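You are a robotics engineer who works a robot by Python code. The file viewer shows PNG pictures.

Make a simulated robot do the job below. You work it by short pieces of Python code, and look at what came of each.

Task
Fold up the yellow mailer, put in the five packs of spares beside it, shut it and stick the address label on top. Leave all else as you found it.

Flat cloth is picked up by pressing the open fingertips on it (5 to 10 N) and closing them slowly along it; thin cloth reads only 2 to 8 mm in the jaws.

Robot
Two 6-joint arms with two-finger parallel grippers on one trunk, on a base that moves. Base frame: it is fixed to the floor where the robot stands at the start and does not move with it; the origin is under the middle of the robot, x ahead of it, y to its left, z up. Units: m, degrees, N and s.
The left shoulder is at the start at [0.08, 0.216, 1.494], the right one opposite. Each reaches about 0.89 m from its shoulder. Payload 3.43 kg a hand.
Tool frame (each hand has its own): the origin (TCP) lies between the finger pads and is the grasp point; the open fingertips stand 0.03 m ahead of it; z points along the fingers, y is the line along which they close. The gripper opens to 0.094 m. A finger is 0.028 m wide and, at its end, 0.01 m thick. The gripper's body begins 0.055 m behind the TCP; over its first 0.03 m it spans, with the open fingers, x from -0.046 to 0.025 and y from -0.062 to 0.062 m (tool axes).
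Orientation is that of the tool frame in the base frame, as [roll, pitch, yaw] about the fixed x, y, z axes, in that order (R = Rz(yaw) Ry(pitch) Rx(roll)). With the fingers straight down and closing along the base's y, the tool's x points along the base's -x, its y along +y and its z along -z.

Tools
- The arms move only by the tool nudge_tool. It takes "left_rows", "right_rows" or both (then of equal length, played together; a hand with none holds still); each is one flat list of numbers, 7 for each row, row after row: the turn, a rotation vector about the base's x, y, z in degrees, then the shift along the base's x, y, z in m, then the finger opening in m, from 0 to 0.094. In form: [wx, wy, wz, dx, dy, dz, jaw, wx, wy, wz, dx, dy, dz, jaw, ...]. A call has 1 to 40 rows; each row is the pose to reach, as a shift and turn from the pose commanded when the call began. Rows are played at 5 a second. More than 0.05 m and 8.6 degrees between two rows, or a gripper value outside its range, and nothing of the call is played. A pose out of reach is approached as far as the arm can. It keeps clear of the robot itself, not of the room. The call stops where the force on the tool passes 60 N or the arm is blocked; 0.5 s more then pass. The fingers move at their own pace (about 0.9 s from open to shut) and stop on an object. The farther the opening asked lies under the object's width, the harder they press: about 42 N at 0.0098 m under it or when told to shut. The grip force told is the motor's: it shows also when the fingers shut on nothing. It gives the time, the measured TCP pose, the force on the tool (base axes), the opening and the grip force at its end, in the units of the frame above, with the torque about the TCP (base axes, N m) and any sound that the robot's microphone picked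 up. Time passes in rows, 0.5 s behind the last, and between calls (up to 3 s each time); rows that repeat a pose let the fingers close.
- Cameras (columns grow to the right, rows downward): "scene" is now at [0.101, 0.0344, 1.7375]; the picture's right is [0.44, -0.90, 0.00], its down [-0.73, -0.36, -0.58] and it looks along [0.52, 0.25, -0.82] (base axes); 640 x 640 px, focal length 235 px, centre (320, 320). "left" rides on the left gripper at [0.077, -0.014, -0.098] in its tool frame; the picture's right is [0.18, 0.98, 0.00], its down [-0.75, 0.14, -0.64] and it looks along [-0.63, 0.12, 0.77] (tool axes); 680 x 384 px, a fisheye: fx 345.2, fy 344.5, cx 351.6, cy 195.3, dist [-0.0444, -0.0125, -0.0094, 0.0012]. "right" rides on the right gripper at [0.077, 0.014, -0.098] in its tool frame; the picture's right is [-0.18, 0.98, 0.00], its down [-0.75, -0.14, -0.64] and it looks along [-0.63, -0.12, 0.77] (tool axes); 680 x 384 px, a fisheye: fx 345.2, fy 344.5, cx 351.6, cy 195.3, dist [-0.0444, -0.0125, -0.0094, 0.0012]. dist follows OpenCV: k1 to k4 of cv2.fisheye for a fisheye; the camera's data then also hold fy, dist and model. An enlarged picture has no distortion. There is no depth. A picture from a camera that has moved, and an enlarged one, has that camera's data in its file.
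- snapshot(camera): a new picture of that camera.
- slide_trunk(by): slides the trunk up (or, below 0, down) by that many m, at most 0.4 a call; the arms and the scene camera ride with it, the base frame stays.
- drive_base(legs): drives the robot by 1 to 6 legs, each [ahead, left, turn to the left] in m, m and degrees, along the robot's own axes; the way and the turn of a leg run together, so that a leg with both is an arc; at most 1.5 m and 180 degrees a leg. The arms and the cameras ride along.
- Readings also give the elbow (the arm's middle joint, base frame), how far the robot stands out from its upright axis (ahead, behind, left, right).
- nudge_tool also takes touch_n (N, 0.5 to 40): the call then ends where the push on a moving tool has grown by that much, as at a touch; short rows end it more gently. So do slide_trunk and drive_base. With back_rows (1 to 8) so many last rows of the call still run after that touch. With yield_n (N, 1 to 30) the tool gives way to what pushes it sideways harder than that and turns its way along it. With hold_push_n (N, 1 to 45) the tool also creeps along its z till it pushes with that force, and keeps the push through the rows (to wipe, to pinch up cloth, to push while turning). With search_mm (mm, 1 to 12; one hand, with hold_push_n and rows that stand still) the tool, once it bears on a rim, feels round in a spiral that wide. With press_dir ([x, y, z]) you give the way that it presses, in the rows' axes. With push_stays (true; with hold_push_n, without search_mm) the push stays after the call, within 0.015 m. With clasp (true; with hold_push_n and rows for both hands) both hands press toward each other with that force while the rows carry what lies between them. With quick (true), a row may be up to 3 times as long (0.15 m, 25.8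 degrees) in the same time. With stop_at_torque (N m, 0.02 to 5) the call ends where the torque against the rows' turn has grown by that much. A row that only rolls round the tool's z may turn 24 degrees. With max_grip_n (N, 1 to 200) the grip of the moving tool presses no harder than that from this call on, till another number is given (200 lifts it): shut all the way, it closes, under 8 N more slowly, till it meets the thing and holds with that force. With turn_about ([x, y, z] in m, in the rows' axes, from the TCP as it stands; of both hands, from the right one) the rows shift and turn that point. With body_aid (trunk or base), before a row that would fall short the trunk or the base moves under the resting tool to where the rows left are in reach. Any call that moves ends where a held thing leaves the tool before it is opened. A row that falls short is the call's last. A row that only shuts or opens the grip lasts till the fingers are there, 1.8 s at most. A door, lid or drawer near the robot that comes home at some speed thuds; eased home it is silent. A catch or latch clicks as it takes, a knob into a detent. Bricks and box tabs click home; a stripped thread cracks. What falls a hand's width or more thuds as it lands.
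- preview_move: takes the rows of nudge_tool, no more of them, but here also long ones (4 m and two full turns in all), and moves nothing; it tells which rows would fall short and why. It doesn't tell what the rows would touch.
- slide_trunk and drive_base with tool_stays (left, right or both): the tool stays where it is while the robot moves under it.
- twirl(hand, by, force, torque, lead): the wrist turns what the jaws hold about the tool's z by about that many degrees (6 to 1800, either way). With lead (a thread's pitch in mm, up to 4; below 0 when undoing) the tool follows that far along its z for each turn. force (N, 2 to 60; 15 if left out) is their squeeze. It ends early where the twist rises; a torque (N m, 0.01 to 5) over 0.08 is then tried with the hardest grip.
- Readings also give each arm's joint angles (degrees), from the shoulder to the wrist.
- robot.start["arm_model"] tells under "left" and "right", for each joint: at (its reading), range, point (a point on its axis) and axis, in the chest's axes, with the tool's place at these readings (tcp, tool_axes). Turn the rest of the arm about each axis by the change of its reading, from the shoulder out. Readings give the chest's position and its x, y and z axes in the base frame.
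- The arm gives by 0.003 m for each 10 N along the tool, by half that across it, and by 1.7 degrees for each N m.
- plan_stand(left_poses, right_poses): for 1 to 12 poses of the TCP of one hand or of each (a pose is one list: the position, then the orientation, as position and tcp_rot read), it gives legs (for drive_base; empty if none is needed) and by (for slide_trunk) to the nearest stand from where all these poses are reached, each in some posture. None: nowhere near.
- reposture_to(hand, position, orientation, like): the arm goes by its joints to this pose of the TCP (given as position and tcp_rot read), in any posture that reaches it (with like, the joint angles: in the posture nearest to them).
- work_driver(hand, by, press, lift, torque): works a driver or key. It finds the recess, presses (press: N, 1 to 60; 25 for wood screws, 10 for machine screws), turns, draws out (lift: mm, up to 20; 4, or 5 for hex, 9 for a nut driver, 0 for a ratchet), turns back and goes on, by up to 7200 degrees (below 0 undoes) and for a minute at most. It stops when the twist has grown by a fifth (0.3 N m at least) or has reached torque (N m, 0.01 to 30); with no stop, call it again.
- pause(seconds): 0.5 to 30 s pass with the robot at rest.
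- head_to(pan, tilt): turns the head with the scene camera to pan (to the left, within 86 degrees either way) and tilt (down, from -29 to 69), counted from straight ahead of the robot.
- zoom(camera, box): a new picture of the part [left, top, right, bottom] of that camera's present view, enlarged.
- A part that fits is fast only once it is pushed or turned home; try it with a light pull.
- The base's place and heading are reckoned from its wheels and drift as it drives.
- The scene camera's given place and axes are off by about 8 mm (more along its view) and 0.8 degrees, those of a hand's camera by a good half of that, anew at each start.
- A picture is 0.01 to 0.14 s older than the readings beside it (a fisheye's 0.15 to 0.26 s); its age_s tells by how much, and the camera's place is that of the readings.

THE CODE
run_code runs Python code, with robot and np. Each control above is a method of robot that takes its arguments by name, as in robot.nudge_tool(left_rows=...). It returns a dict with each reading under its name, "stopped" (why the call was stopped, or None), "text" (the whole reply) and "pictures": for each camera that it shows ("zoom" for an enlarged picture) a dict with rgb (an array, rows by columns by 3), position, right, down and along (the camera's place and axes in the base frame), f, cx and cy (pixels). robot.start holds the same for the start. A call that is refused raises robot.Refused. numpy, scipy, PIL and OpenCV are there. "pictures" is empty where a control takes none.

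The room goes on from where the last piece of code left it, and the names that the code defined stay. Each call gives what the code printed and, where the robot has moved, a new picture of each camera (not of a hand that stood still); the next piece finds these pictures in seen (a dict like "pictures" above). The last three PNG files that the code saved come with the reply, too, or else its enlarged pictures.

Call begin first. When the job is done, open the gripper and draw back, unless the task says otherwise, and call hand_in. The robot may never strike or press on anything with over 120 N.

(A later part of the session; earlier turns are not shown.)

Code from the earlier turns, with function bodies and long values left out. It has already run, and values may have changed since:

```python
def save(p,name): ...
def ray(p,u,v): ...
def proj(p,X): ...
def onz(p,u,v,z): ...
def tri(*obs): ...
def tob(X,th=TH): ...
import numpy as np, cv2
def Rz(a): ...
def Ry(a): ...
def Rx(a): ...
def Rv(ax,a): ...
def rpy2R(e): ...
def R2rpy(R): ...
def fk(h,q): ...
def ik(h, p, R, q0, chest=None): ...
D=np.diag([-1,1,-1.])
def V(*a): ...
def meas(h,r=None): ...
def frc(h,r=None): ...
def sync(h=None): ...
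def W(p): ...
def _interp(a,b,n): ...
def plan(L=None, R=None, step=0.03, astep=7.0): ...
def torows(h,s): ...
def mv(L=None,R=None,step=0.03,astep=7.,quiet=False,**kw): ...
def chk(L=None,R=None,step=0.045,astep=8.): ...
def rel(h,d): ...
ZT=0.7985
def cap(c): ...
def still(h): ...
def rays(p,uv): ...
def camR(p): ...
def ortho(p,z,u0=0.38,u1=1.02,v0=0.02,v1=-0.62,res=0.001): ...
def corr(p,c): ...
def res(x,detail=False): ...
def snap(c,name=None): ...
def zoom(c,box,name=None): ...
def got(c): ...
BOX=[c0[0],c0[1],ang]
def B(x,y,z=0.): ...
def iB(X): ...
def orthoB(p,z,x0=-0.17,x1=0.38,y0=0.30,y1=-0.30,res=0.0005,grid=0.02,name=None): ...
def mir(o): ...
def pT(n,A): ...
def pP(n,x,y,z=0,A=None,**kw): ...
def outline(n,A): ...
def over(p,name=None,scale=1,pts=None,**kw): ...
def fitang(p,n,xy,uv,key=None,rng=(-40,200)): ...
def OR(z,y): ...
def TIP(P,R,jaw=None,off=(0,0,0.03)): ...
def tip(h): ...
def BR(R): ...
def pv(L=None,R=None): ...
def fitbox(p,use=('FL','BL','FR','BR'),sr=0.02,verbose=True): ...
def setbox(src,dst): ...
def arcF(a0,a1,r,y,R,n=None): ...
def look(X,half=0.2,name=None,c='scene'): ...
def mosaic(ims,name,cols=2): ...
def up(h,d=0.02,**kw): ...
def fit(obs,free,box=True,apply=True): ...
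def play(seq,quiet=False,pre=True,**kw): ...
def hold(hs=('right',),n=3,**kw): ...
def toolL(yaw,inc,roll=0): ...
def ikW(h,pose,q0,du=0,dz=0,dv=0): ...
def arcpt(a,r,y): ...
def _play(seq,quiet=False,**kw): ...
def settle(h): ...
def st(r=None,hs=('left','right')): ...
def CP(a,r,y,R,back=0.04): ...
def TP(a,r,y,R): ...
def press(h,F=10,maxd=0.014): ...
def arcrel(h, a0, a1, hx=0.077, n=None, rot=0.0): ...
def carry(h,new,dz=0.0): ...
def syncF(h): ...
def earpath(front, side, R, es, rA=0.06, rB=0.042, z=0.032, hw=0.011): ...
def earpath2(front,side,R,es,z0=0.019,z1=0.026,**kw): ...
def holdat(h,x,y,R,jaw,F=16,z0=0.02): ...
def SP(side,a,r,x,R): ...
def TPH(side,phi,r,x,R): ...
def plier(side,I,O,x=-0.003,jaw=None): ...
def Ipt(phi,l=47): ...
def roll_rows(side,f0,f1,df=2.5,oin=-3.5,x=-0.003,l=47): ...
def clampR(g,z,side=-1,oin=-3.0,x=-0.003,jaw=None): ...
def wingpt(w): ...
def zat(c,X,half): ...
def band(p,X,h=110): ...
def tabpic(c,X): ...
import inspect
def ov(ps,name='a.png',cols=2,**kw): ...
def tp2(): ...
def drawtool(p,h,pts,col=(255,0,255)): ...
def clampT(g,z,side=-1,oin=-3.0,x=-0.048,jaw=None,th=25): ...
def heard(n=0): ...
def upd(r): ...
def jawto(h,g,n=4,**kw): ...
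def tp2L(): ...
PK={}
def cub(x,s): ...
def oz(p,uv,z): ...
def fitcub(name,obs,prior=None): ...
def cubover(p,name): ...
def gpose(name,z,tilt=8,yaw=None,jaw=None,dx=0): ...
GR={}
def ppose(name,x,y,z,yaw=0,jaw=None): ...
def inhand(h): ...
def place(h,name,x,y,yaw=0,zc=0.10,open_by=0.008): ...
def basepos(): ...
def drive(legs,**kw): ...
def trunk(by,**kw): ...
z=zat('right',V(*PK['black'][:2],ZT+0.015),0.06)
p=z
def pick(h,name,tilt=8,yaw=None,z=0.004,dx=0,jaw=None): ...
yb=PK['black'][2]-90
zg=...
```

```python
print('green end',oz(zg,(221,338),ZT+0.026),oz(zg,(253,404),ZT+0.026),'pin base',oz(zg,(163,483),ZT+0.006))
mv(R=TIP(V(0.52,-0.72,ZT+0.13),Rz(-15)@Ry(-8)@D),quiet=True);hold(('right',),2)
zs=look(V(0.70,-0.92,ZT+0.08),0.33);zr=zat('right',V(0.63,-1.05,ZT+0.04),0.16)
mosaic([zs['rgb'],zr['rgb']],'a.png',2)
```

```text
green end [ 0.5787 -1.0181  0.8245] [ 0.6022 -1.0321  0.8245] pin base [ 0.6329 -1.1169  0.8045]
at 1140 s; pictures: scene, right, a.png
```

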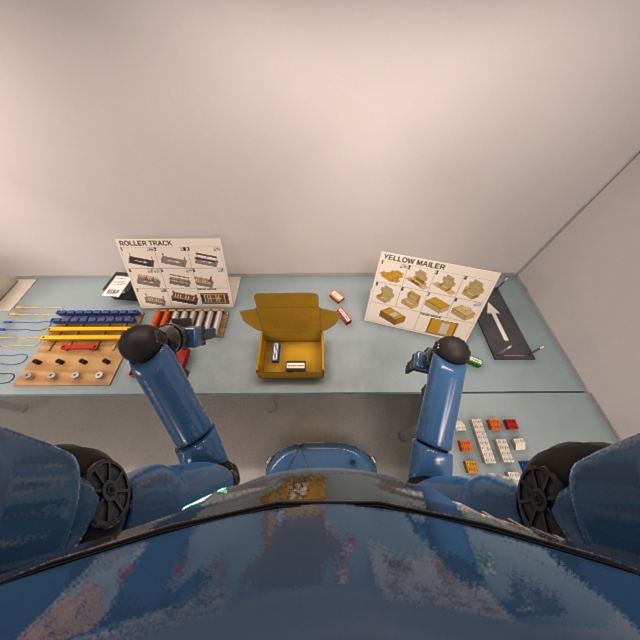

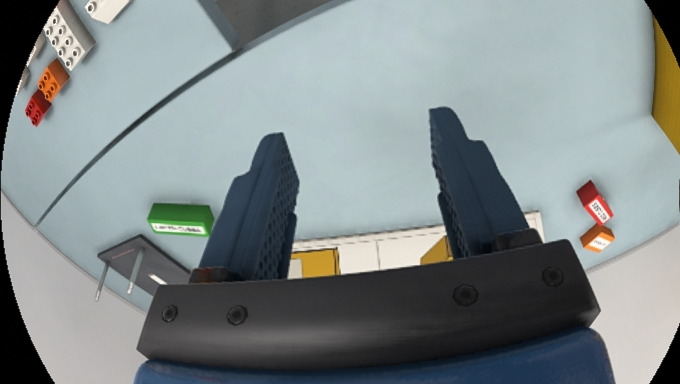

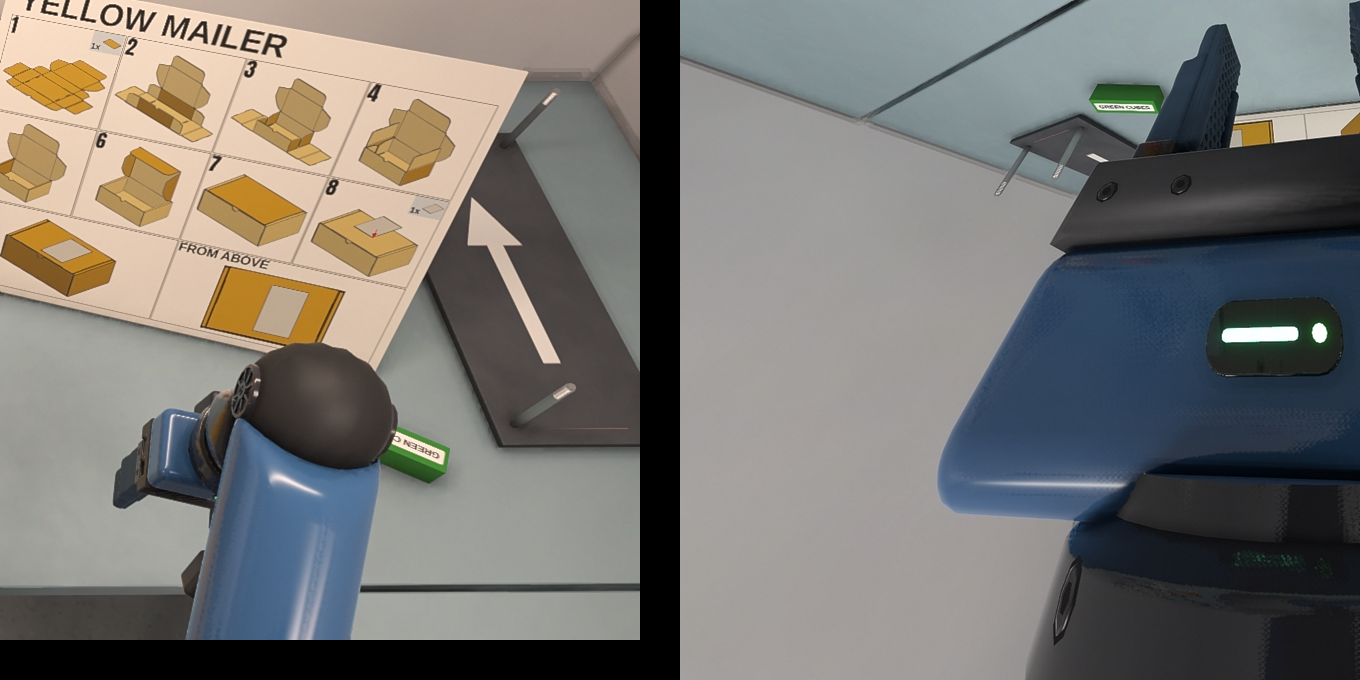

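```python
print('card corner',oz(zs,(375,368),ZT+0.003),oz(zs,(0,290),ZT+0.003))
PK['green']=np.array([0.611,-0.992,58,0.077,0.026,0.026])
mv(R=[TIP(V(0.55,-0.88,ZT+0.12),Rz(30)@Ry(-5)@D,0.05),gpose('green',0.07,tilt=5,jaw=0.048)],quiet=True);hold(('right',),3);st(hs=('right',))
z=zat('right',V(*PK['green'][:2],ZT+0.015),0.06)
mosaic([cubover(z,'green')],'a.png',1)
```

```text
card corner [ 0.6932 -1.0046  0.8015] [ 0.7864 -0.6583  0.8015]
R tipB [ -13.9 -701.7   72.9] z [ 0.05  0.08 -1.  ] y [-0.85  0.53  0.  ] F [-0.6  0.6 -0.5] gap 0.048 g 0.1 q [  45   36   48    5  -85 -104]
at 1144 s; pictures: scene, right, a.png
```

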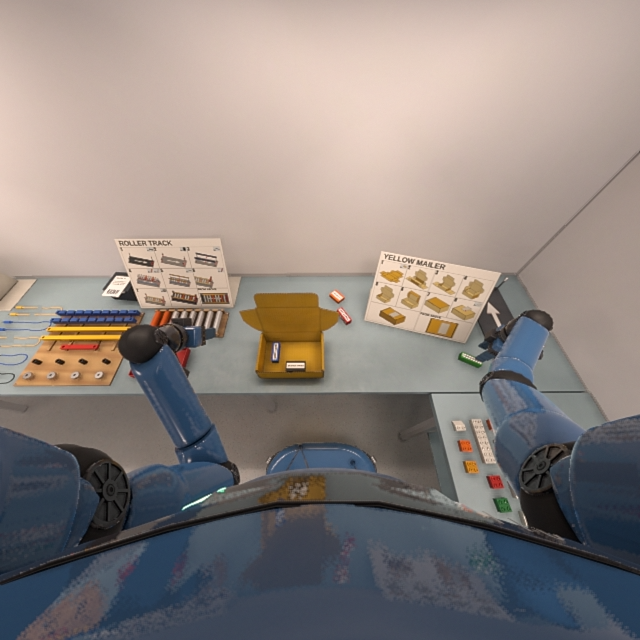

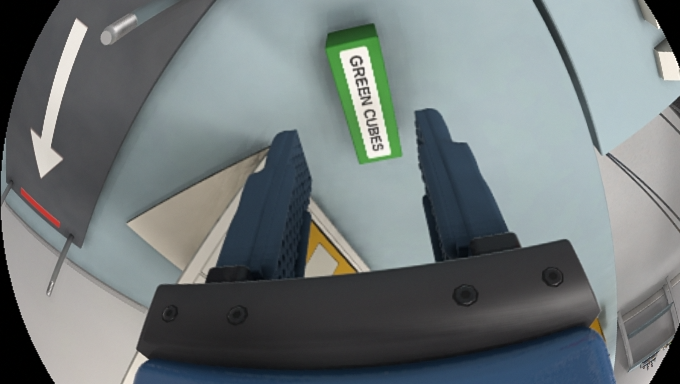

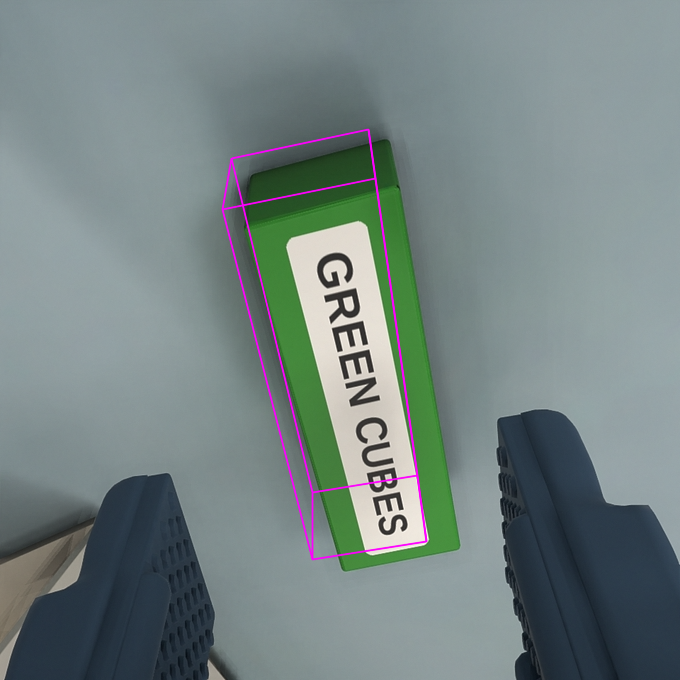

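```python
p=z;fitcub('green',[(p,(245,228),1),(p,(400,186),1),(p,(460,549),1),(p,(342,572),1),(p,(251,175),0),(p,(389,139),0)])
trunk(-0.06,tool_stays='right')
if pick('right','green',tilt=5,jaw=0.05):
    ims=[inhand('right')]
    r=mv(R=[TIP(V(0.575,-0.92,ZT+0.022),Rz(45)@Ry(-5)@D),ppose('green',-0.02,-0.22,0.022)],step=0.014,astep=4,quiet=True);hold(('right',),2);st(hs=('right',));ims.append(inhand('right'))
    mosaic(ims,'a.png',2)
```

```text
green [ 0.6087 -0.9862 60.416   0.0786  0.0269  0.0258] res 1.6
None
chest [0.2922, -0.3032, 1.3906]
R tipB [ -14.6 -693.4    3.5] z [ 0.04  0.08 -1.  ] y [-0.87  0.49  0.01] F [0.7 0.  1.5] gap 0.0258 g 42.4 q [  45   35   48    5  -84 -106]
R tipB [ -14.9 -693.2   19.2] z [ 0.04  0.08 -1.  ] y [-0.87  0.49  0.01] F [ 0.7 -0.3 -0.1] gap 0.0258 g 41.6 q [  45   34   52    5  -88 -106]
R tipB [ -18.6 -221.3   22. ] z [ 0.09  0.   -1.  ] y [-0.  1.  0.] F [ 0.7 -0.1  0. ] gap 0.0254 g 42.5 q [-16   5  96  -1 -96  15]
at 1163 s; pictures: scene, right, left, a.png
```

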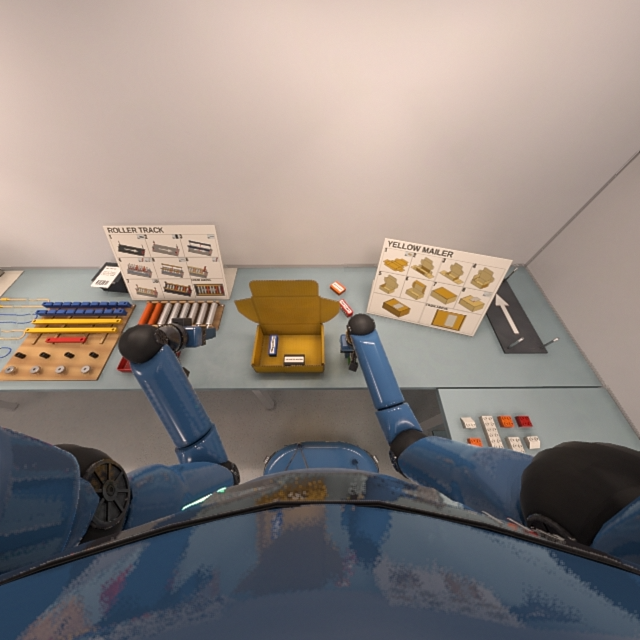

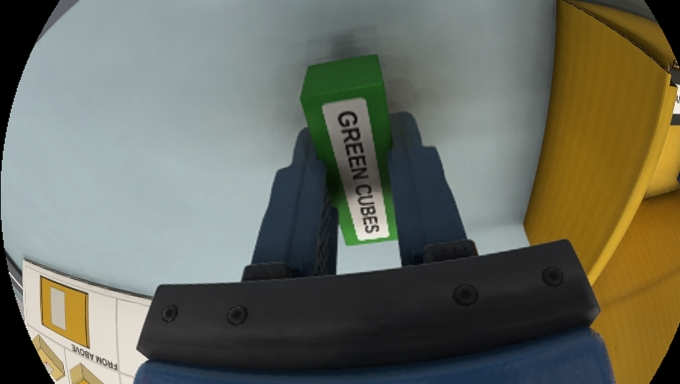

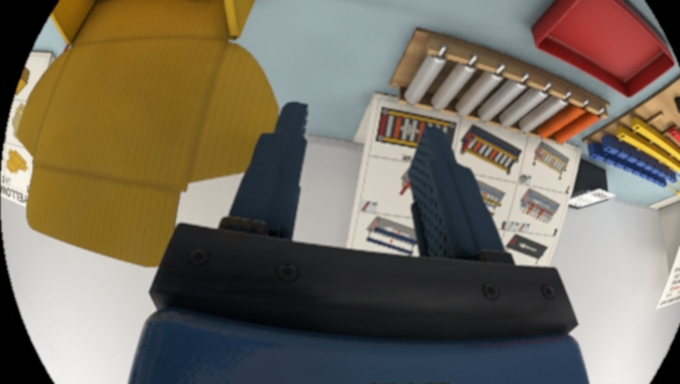

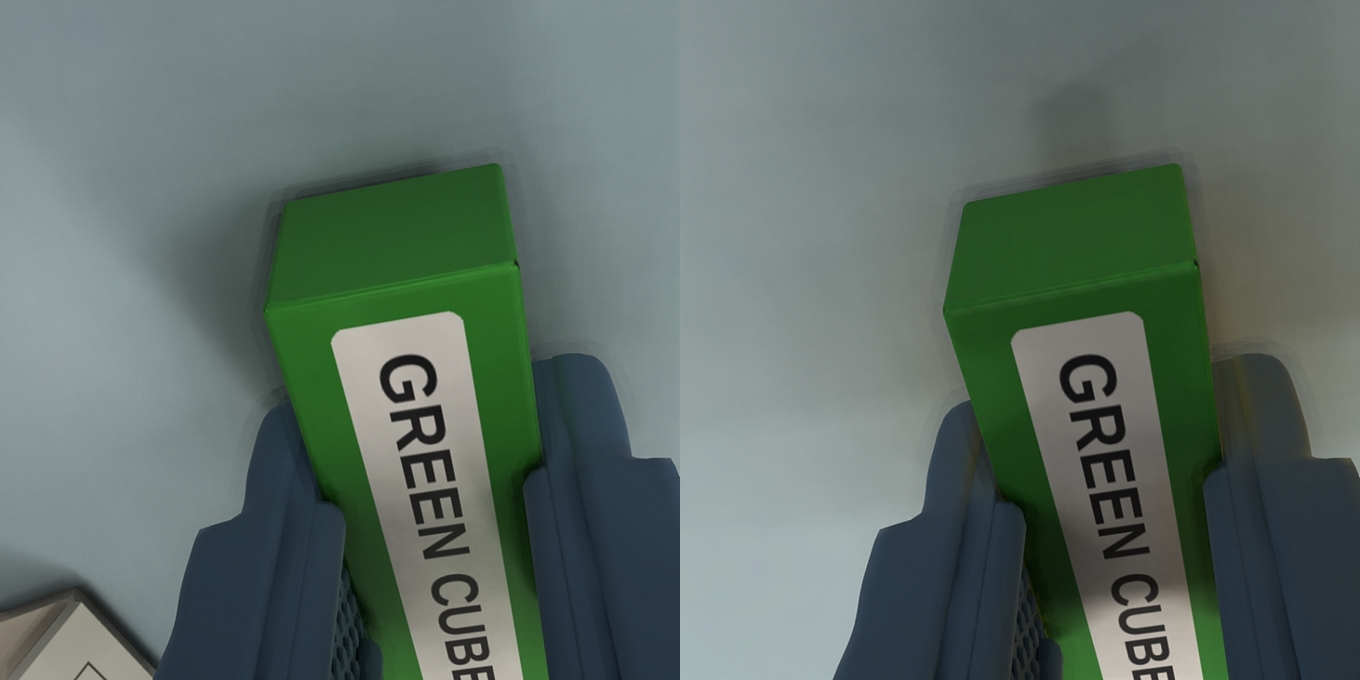

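```python
mv(R=ppose('green',0.0,-0.21,0.10),step=0.014,quiet=True)
if place('right','green',0.027,0.024,open_by=0.007):
    zb=snap('right')
    mv(R=[TIP(V(0.62,-0.52,ZT+0.12),Ry(-15)@D,0.05)],quiet=True);hold(('right',),2)
    zs=look(V(0.82,-0.55,ZT+0.08),0.25)
    mosaic([zb['rgb'],zs['rgb']],'a.png',2)
```

```text
R tipB [29.3 24.4  7.7] z [ 0.09  0.   -1.  ] y [-0.  1.  0.] F [-0.3 -0.1  0.8] gap 0.0254 g 42.4 q [-40  34  50  -3 -80  40]
  > stopped in row 9 (right hand): the force on the tool changed by as much as was asked; the commanded pose now lies on the row's line, as far along as the tool got
R tipB [27.9 23.3  7.8] z [ 0.09  0.   -1.  ] y [-0.  1.  0.] F [0.8 0.2 0.8] gap 0.033 g 0.2 q [-40  34  50  -3 -80  40]
at 1183 s; pictures: scene, right, a.png
```

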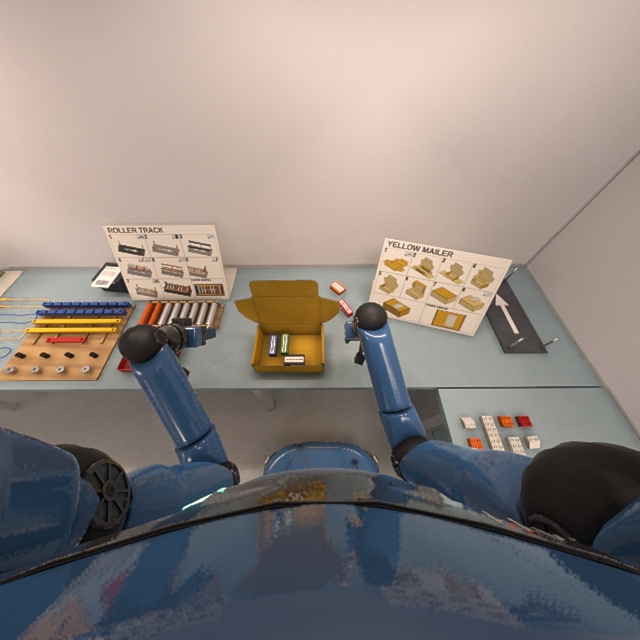

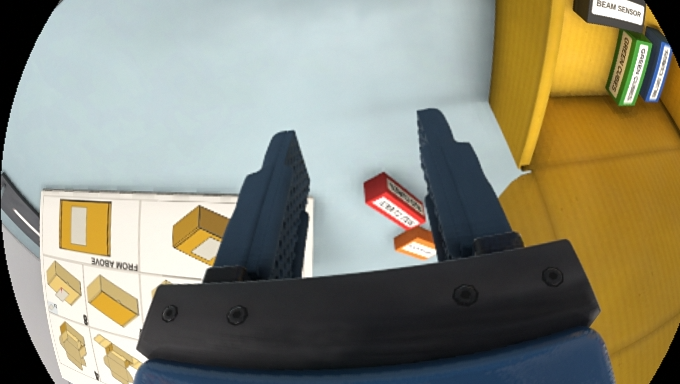

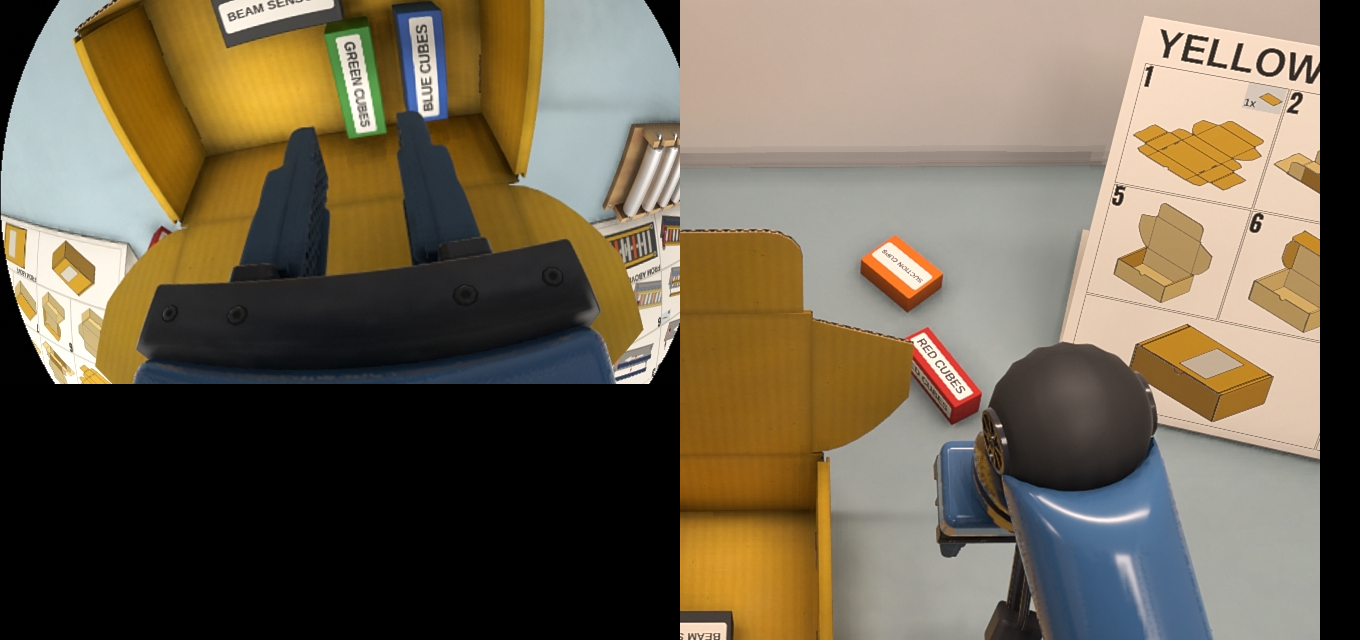

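```python
pr=snap('right')
c1=oz(pr,(314,197),ZT+0.003);c2=oz(zs,(403,230),ZT+0.003);print(c1,c2)
m=(c1+c2)/2
for h_ in (0.2,0.25,0.3): print(h_,oz(zs,(464,16),ZT+h_))
p=zs;fitcub('red',[(p,(249,327),1),(p,(301,395),1),(p,(275,408),1),(p,(226,338),1),(p,(275,424),0),(p,(299,410),0)],prior=[0.82,-0.51,27,0.0775,0.0262,0.026])
fitcub('orange',[(p,(215,235),1),(p,(263,274),1),(p,(229,298),1),(p,(181,259),1),(p,(229,312),0),(p,(261,288),0)],prior=PK['orange'])
print(pP('wR',272,-176),pP('wR',295,-110),pP('tuck',372,-85))
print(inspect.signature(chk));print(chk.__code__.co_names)
```

```text
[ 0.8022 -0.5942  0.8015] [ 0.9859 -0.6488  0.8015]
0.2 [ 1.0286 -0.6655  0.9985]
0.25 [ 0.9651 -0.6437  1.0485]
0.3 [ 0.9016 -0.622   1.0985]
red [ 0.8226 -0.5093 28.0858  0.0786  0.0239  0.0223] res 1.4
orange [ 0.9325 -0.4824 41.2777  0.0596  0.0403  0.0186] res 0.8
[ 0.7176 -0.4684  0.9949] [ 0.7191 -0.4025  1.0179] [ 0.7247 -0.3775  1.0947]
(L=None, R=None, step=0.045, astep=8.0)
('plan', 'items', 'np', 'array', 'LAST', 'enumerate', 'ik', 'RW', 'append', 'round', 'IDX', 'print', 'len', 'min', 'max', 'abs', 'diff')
at 1183 s; pictures: none, as the robot has not moved
```

```python
mv(L=TIP(V(0.60,0.08,ZT+0.27),Ry(-35)@D),R=TIP(V(0.60,-0.56,ZT+0.17),Ry(-28)@D),quiet=True)
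drive([[0.06,0,0]]);trunk(-0.09);st()
PK['red'][3:]=[0.0775,0.0262,0.026]
for n,t in (('red',8),('orange',12)):
    print(n);chk(R=[TIP(V(0.72,-0.545,ZT+0.08),Rz(15)@Ry(-15)@D),gpose(n,0.06,tilt=t),gpose(n,0.003,tilt=t)]);pv(R=[TIP(V(0.72,-0.545,ZT+0.08),Rz(15)@Ry(-15)@D),gpose(n,0.06,tilt=t),gpose(n,0.003,tilt=t)])
z4=look(B(0.05,-0.08,0.08),0.28);ov([z4],'a.png',1)
```

```text
None
!! off by right [ 0.0046  0.0015 -0.0009]
base [ 0.195 -0.401 -0.2  ] [0.3456, -0.2787, 1.3891]
None
chest [0.3462, -0.2781, 1.2996]
L tipB [ 29.6 371.  181. ] z [ 0.57  0.   -0.82] y [-0.  1.  0.] F [ 0.2  0.7 -0.3] gap 0.0499 g 0.1 q [  47   14  125   26 -111  -31]
R tipB [  31.8 -267.4   80.6] z [ 0.47 -0.   -0.88] y [-0.  1. -0.] F [0.7 0.  0.2] gap 0.0496 g 0.0 q [-12  -6 131  -6 -97   9]
red
right 8 bad [] qend [-10.  30.  72.   2. -95. -18.] min [ -10.    0.   72.   -2. -110.  -18.] max [ -8.  32. 126.   3. -95.   4.] maxstep 12.0
every row is in reach
orange
right 10 bad [(9, 0.002)] qend [-10.  61.  12.   7. -63. -35.] min [ -10.    0.   12.   -2. -110.  -35.] max [ -8.  61. 126.   7. -63.   4.] maxstep 24.0
right hand would fall short: row 3 (row 3: the arm is stretched; short by 0.005 m and 0.0 degrees; the last pose is in reach with the trunk moved by -0.05 m; with body_aid the robot looks for a place from which the rows are in reach)
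at 1188 s; pictures: scene, right, left, a.png
```

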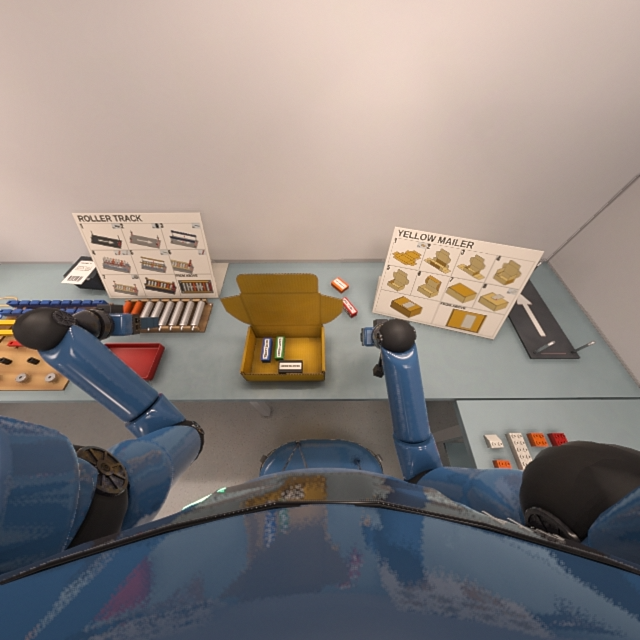

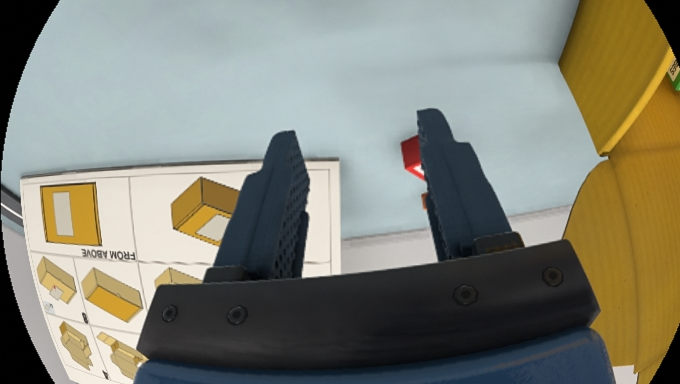

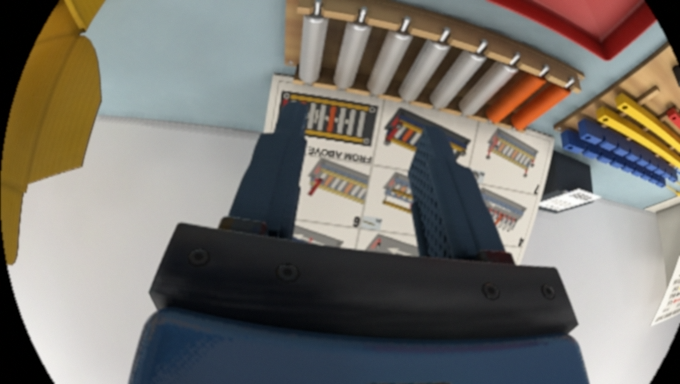

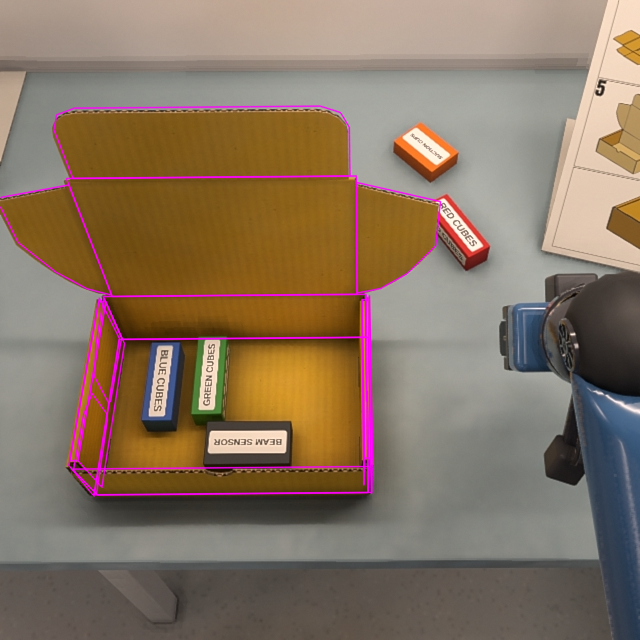

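```python
VIA=lambda z,t=15,j=None: TIP(V(0.73,-0.553,ZT+z),Rz(15)@Ry(-t)@D,j)
r=mv(R=[VIA(0.07,j=0.05),gpose('red',0.055,tilt=8,jaw=0.05)],step=0.012,astep=3,quiet=True);hold(('right',),2);st(hs=('right',))
z=zat('right',V(*PK['red'][:2],ZT+0.015),0.06)
mosaic([cubover(z,'red')],'a.png',1)
```

```text
R tipB [ 197.5 -217.    54.4] z [ 0.13  0.06 -0.99] y [-0.46  0.89 -0.01] F [ 1.1 -1.  -0.8] gap 0.0496 g 0.0 q [ -10   31   80    2 -103  -17]
at 1193 s; pictures: scene, right, a.png
```

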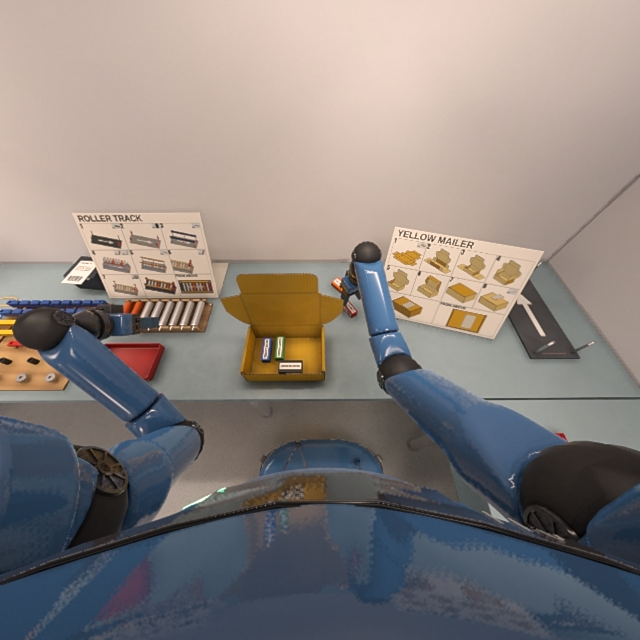

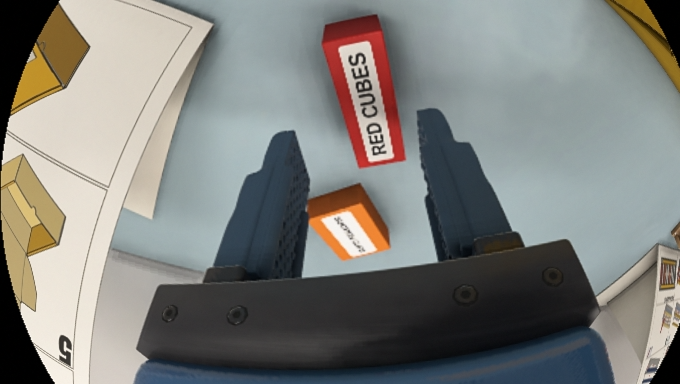

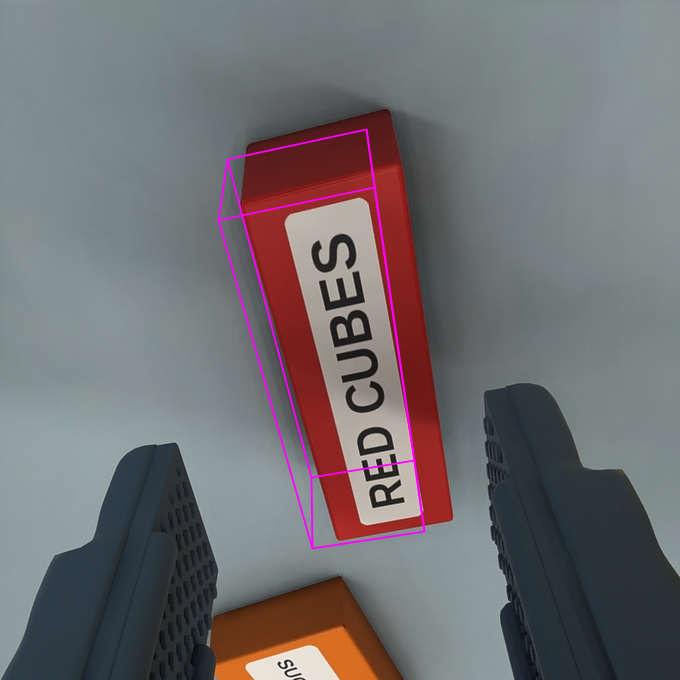

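```python
p=z;fitcub('red',[(p,(240,208),1),(p,(402,164),1),(p,(453,520),1),(p,(337,541),1),(p,(247,146),0),(p,(388,109),0)])
zo=zat('right',V(*PK['orange'][:2],ZT+0.01),0.05)
if pick('right','red',tilt=8,jaw=0.05):
    ims=[inhand('right')]
    r=mv(R=[VIA(0.028,t=14),TIP(V(0.66,-0.54,ZT+0.03),Ry(-18)@D)],step=0.012,astep=3,quiet=True);hold(('right',),2);st(hs=('right',));ims.append(inhand('right'))
    trunk(0.10,tool_stays='right');st()
    mosaic(ims+[cubover(zo,'orange')],'a.png',3)
    pv(R=[ppose('red',0.0,-0.22,0.10),ppose('red',0.027,-0.02,0.10),ppose('red',0.027,-0.02,0.005)])
```

```text
red [ 0.8183 -0.5053 29.7568  0.0776  0.0268  0.0265] res 2.4
R tipB [ 193.6 -212.5    4.3] z [ 0.12  0.07 -0.99] y [-0.49  0.87 -0.  ] F [-0.5  0.4  2.2] gap 0.0291 g 42.0 q [-10  29  74   3 -95 -19]
R tipB [ 193.3 -212.2   17.2] z [ 0.12  0.07 -0.99] y [-0.49  0.87 -0.  ] F [-0.5  0.4  0.1] gap 0.0258 g 42.6 q [-10  29  76   3 -97 -19]
R tipB [  34.7 -250.3   29.8] z [ 0.31 -0.   -0.95] y [0. 1. 0.] F [-0.3  0.1 -0.1] gap 0.0257 g 41.9 q [ -13   -2  120   -4 -100   12]
None
chest [0.3465, -0.2774, 1.3991]
L tipB [ 30.8 371.2 280.2] z [ 0.57  0.   -0.82] y [-0.  1.  0.] F [-0.7  0.2  0.7] gap 0.0499 g 0.0 q [  47   14  125   26 -111  -31]
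R tipB [  34.5 -250.1   27.5] z [ 0.31 -0.   -0.95] y [0. 1. 0.] F [ 0.4  0.4 -0.8] gap 0.0257 g 42.1 q [-14  -5 105  -4 -82  13]
every row is in reach
at 1209 s; pictures: scene, right, left
```

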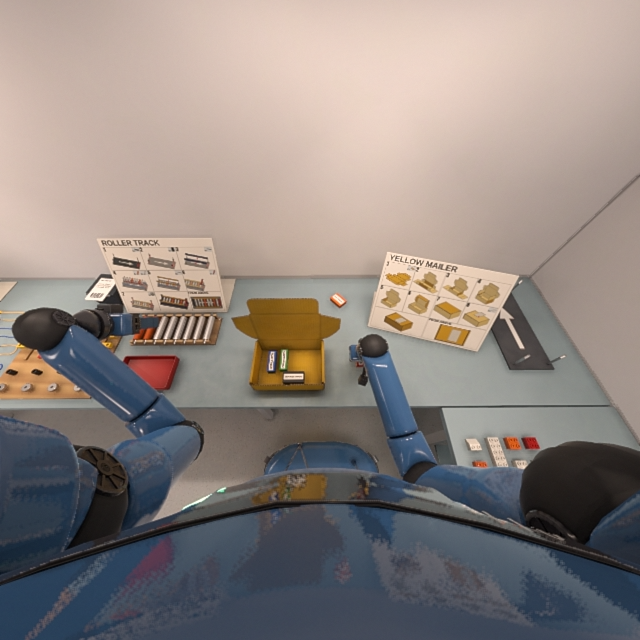

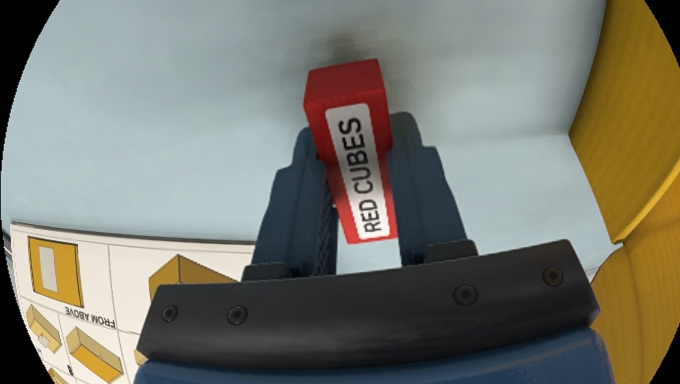

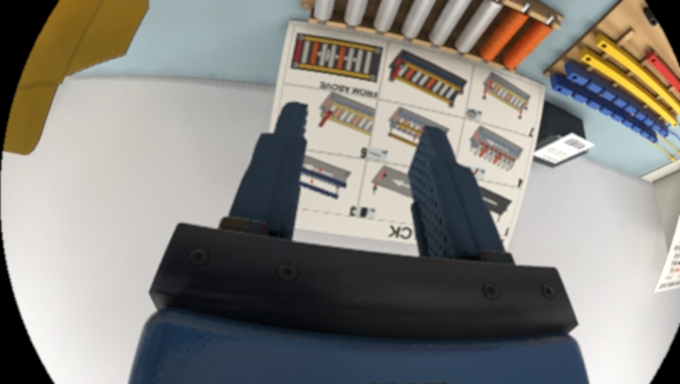

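```python
mv(R=[ppose('red',0.01,-0.23,0.05),ppose('red',0.005,-0.22,0.10)],step=0.014,quiet=True)
if place('right','red',0.027,-0.020,open_by=0.007):
    zb=snap('right')
    mv(R=[TIP(V(0.64,-0.50,ZT+0.115),Ry(-12)@D,0.062),TIP(V(0.68,-0.55,ZT+0.07),Ry(-28)@D,0.062)],quiet=True);hold(('right',),2)
    mv(L=TIP(V(0.70,0.06,ZT+0.31),Ry(-40)@D),quiet=True)
    trunk(-0.15,tool_stays='right');st()
    w=[VIA(0.07,t=25),gpose('orange',0.05,tilt=12),gpose('orange',0.002,tilt=12)];chk(R=w);pv(R=w)
    save(zb,'a.png')
```

```text
R tipB [ 27.1 -18.2   9.5] z [ 0.14 -0.   -0.99] y [0.01 1.   0.  ] F [0.9 0.  0.6] gap 0.0257 g 41.9 q [-41  18  75  -5 -86  42]
  > stopped in row 9 (right hand): the force on the tool changed by as much as was asked; the commanded pose now lies on the row's line, as far along as the tool got
R tipB [ 27.3 -20.5  10. ] z [ 0.14 -0.   -0.99] y [0.01 1.   0.  ] F [-0.   0.4  0.4] gap 0.0328 g 0.0 q [-41  17  75  -5 -87  41]
None
chest [0.3459, -0.2766, 1.2499]
L tipB [ 70.3 351.6 161.8] z [ 0.64  0.   -0.77] y [-0.  1.  0.] F [-0.2  0.7  1.2] gap 0.0499 g 0.1 q [  42   17  125   26 -108  -26]
R tipB [  54.2 -259.4   71.3] z [ 0.48  0.   -0.88] y [-0.  1. -0.] F [ 0.1 -0.4  0.5] gap 0.0618 g 0.1 q [ -12    1  132   -6 -105    9]
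right 9 bad [] qend [ -9.  54.  36.   6. -80. -33.] min [  -9.    6.   36.   -1. -106.  -33.] max [ -6.  54. 127.   6. -80.   1.] maxstep 23.0
every row is in reach
at 1233 s; pictures: scene, right, left, a.png
```

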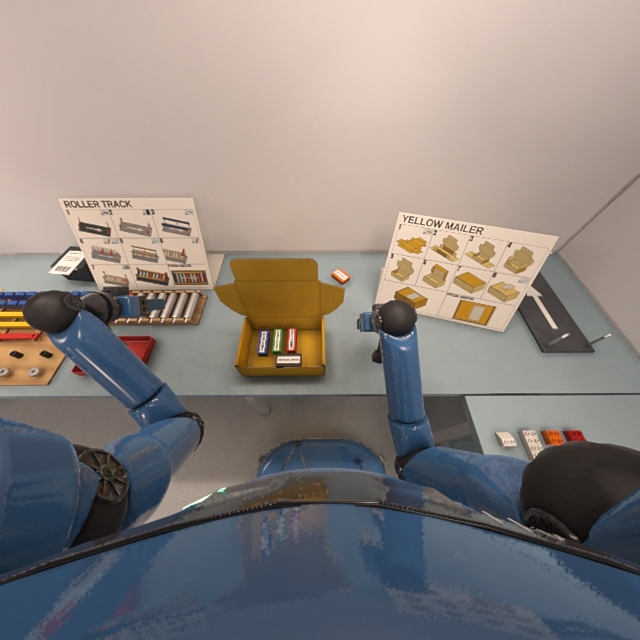

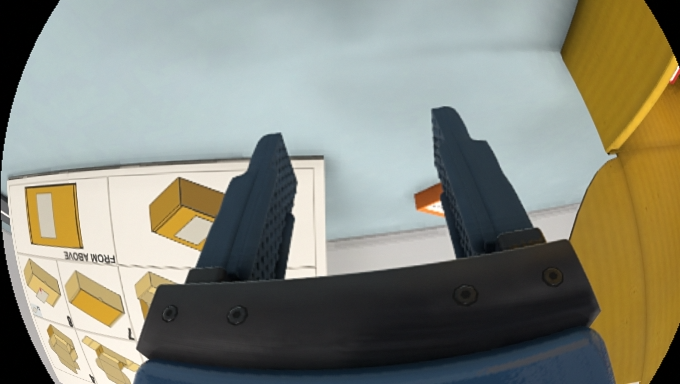

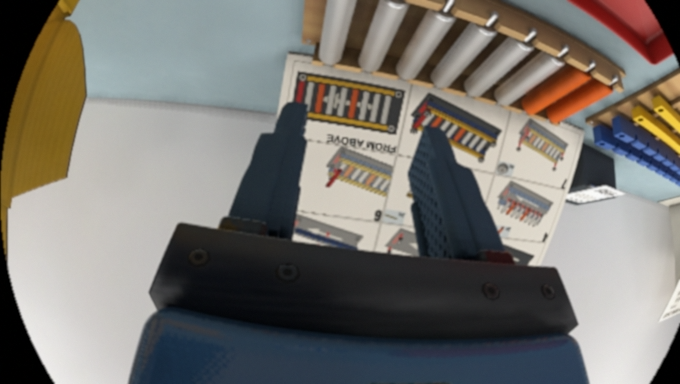

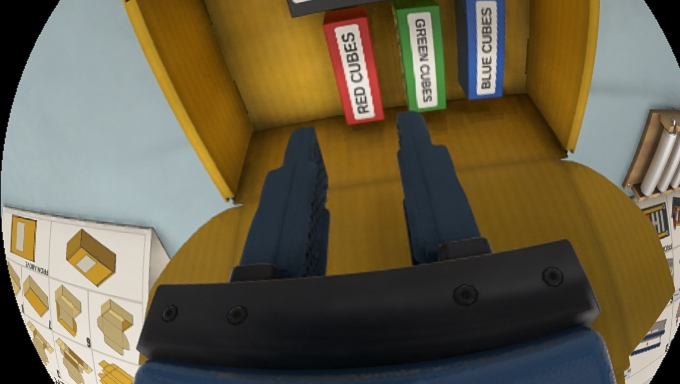

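```python
PK['orange'][0]-=0.004;PK['orange'][1]+=0.004
r=mv(R=[VIA(0.07,t=25,j=0.066),gpose('orange',0.05,tilt=11,jaw=0.066)],step=0.012,astep=3,quiet=True);hold(('right',),2);st(hs=('right',))
z=zat('right',V(*PK['orange'][:2],ZT+0.01),0.05)
mosaic([cubover(z,'orange')],'a.png',1)
```

```text
R tipB [ 302.3 -184.7   50.4] z [ 0.14  0.13 -0.98] y [-0.66  0.75  0.01] F [-0.3  0.  -0.3] gap 0.066 g 0.2 q [-10  54  46   6 -90 -31]
at 1239 s; pictures: scene, right, a.png
```

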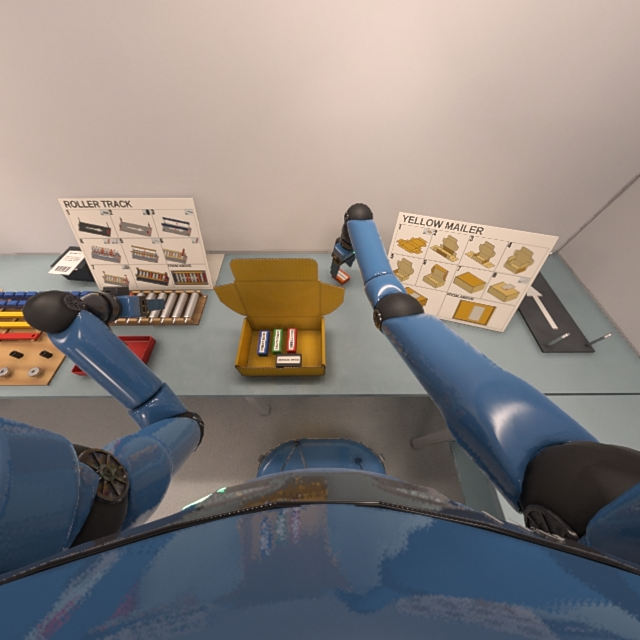

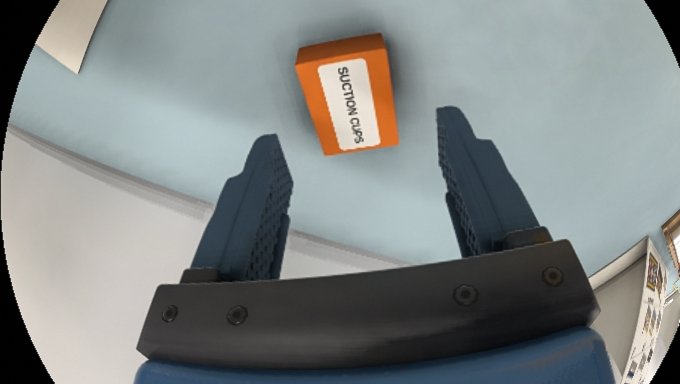

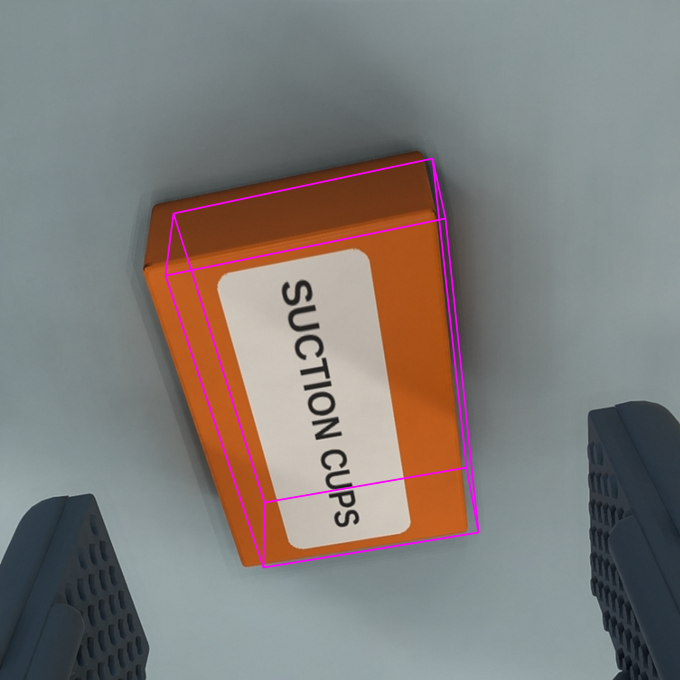

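```python
p=z;fitcub('orange',[(p,(144,268),1),(p,(436,209),1),(p,(468,531),1),(p,(243,567),1),(p,(154,205),0),(p,(422,151),0)])
if pick('right','orange',tilt=11,jaw=0.064,z=0.004):
    ims=[inhand('right')]
    r=mv(R=[TIP(V(0.84,-0.52,ZT+0.025),Rz(28)@Ry(-13)@D),VIA(0.03,t=22),TIP(V(0.68,-0.545,ZT+0.035),Ry(-26)@D)],step=0.012,astep=3,quiet=True);hold(('right',),2);st(hs=('right',));ims.append(inhand('right'))
    mosaic(ims,'a.png',2)
```

```text
orange [ 0.929  -0.4808 40.6326  0.0603  0.0418  0.0186] res 1.5
R tipB [ 302.6 -187.7    5.8] z [ 0.14  0.12 -0.98] y [-0.65  0.76  0.  ] F [-0.8  0.6  2.4] gap 0.0397 g 42.2 q [-10  54  37   6 -82 -31]
R tipB [ 302.4 -187.7   17.7] z [ 0.14  0.12 -0.98] y [-0.65  0.76  0.  ] F [ 0.4 -0.5 -1. ] gap 0.0397 g 42.3 q [-10  53  41   6 -85 -31]
R tipB [  53.4 -252.7   33.9] z [ 0.44  0.   -0.9 ] y [0. 1. 0.] F [ 0.  -0.4 -0.6] gap 0.0397 g 41.7 q [ -13    0  127   -6 -101   11]
at 1254 s; pictures: scene, right, a.png
```

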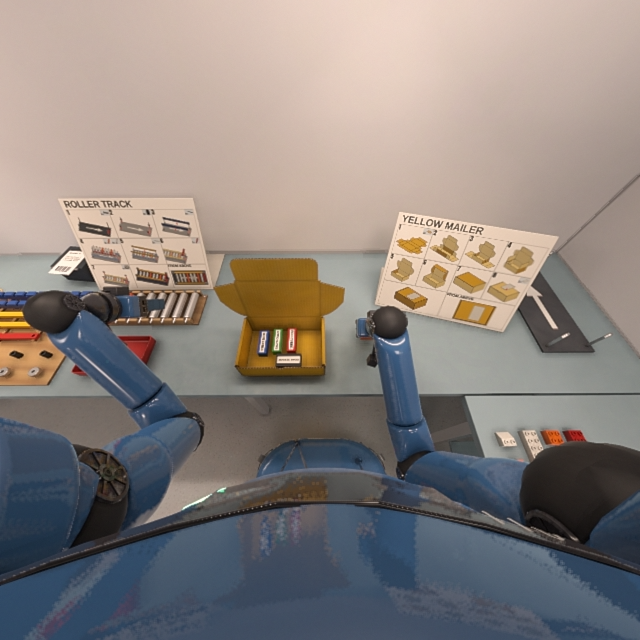

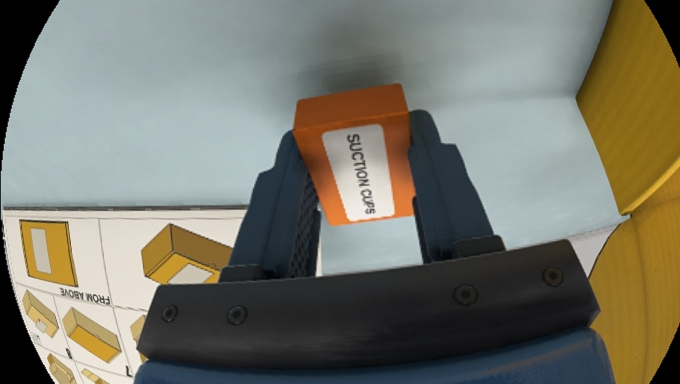

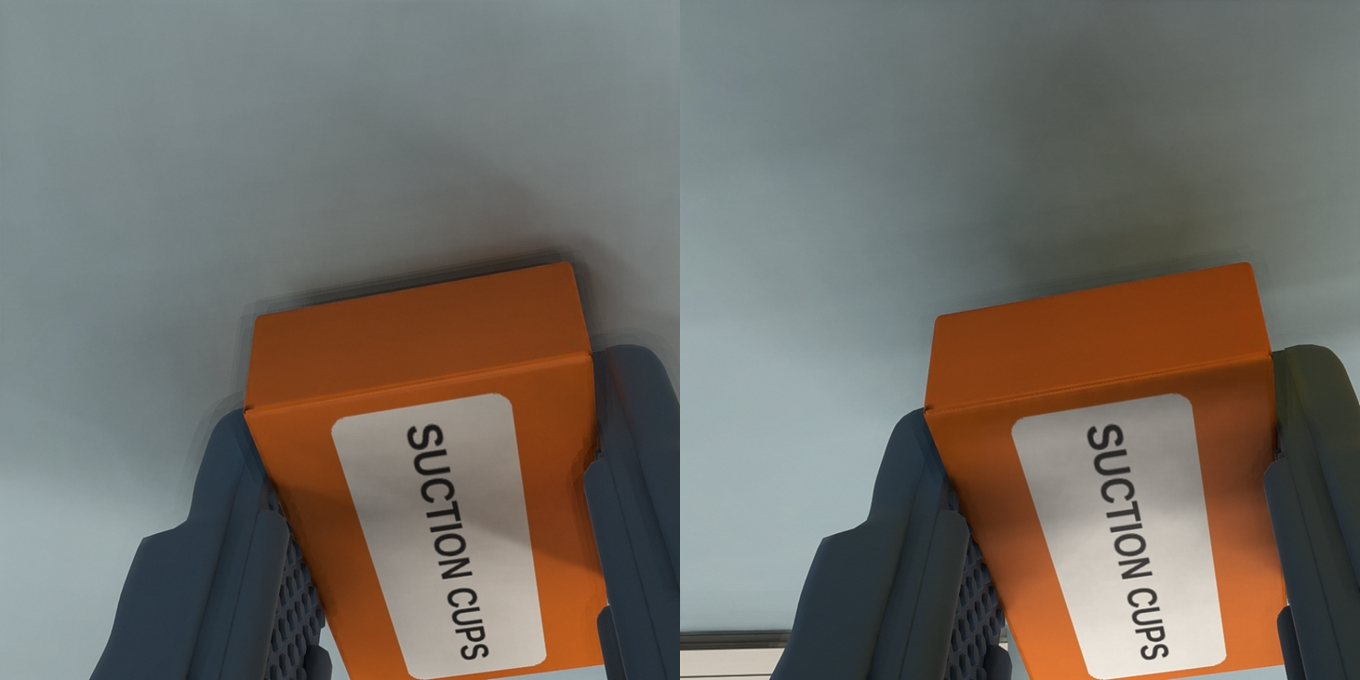

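```python
trunk(0.17,tool_stays='right');st()
mv(R=[ppose('orange',0.01,-0.235,0.05),ppose('orange',0.005,-0.22,0.10)],step=0.012,astep=3,quiet=True)
if place('right','orange',0.024,-0.069,open_by=0.006):
    zb=snap('right')
    mv(R=[TIP(V(0.60,-0.56,ZT+0.15),Ry(-15)@D,0.062)],quiet=True);hold(('right',),2)
    z4=look(B(0,0,0.08),0.22);ov([z4],'a.png',1);save(zb,'b.png')
```

```text
None
chest [0.3459, -0.2777, 1.4197]
L tipB [ 69.9 352.8 330.2] z [ 0.64  0.   -0.77] y [-0.  1.  0.] F [-0.3 -0.2  0.1] gap 0.0499 g 0.0 q [  42   17  125   26 -108  -26]
R tipB [  52.7 -253.4   33.8] z [ 0.44  0.   -0.9 ] y [0. 1. 0.] F [-0.   0.1 -0.9] gap 0.0397 g 41.6 q [-13  -7 102  -6 -70  14]
R tipB [ 25.2 -69.2   8.4] z [ 0.19 -0.   -0.98] y [ 0.  1. -0.] F [ 0.1 -0.4  1. ] gap 0.0397 g 41.6 q [-38  10  80  -7 -82  38]
  > stopped in row 9 (right hand): the force on the tool changed by as much as was asked; the commanded pose now lies on the row's line, as far along as the tool got
R tipB [ 25.4 -69.    8.3] z [ 0.19 -0.   -0.98] y [0. 1. 0.] F [-0.1  0.3  0.6] gap 0.0455 g 0.0 q [-38  10  80  -7 -82  38]
at 1277 s; pictures: scene, right, left, a.png, b.png
```

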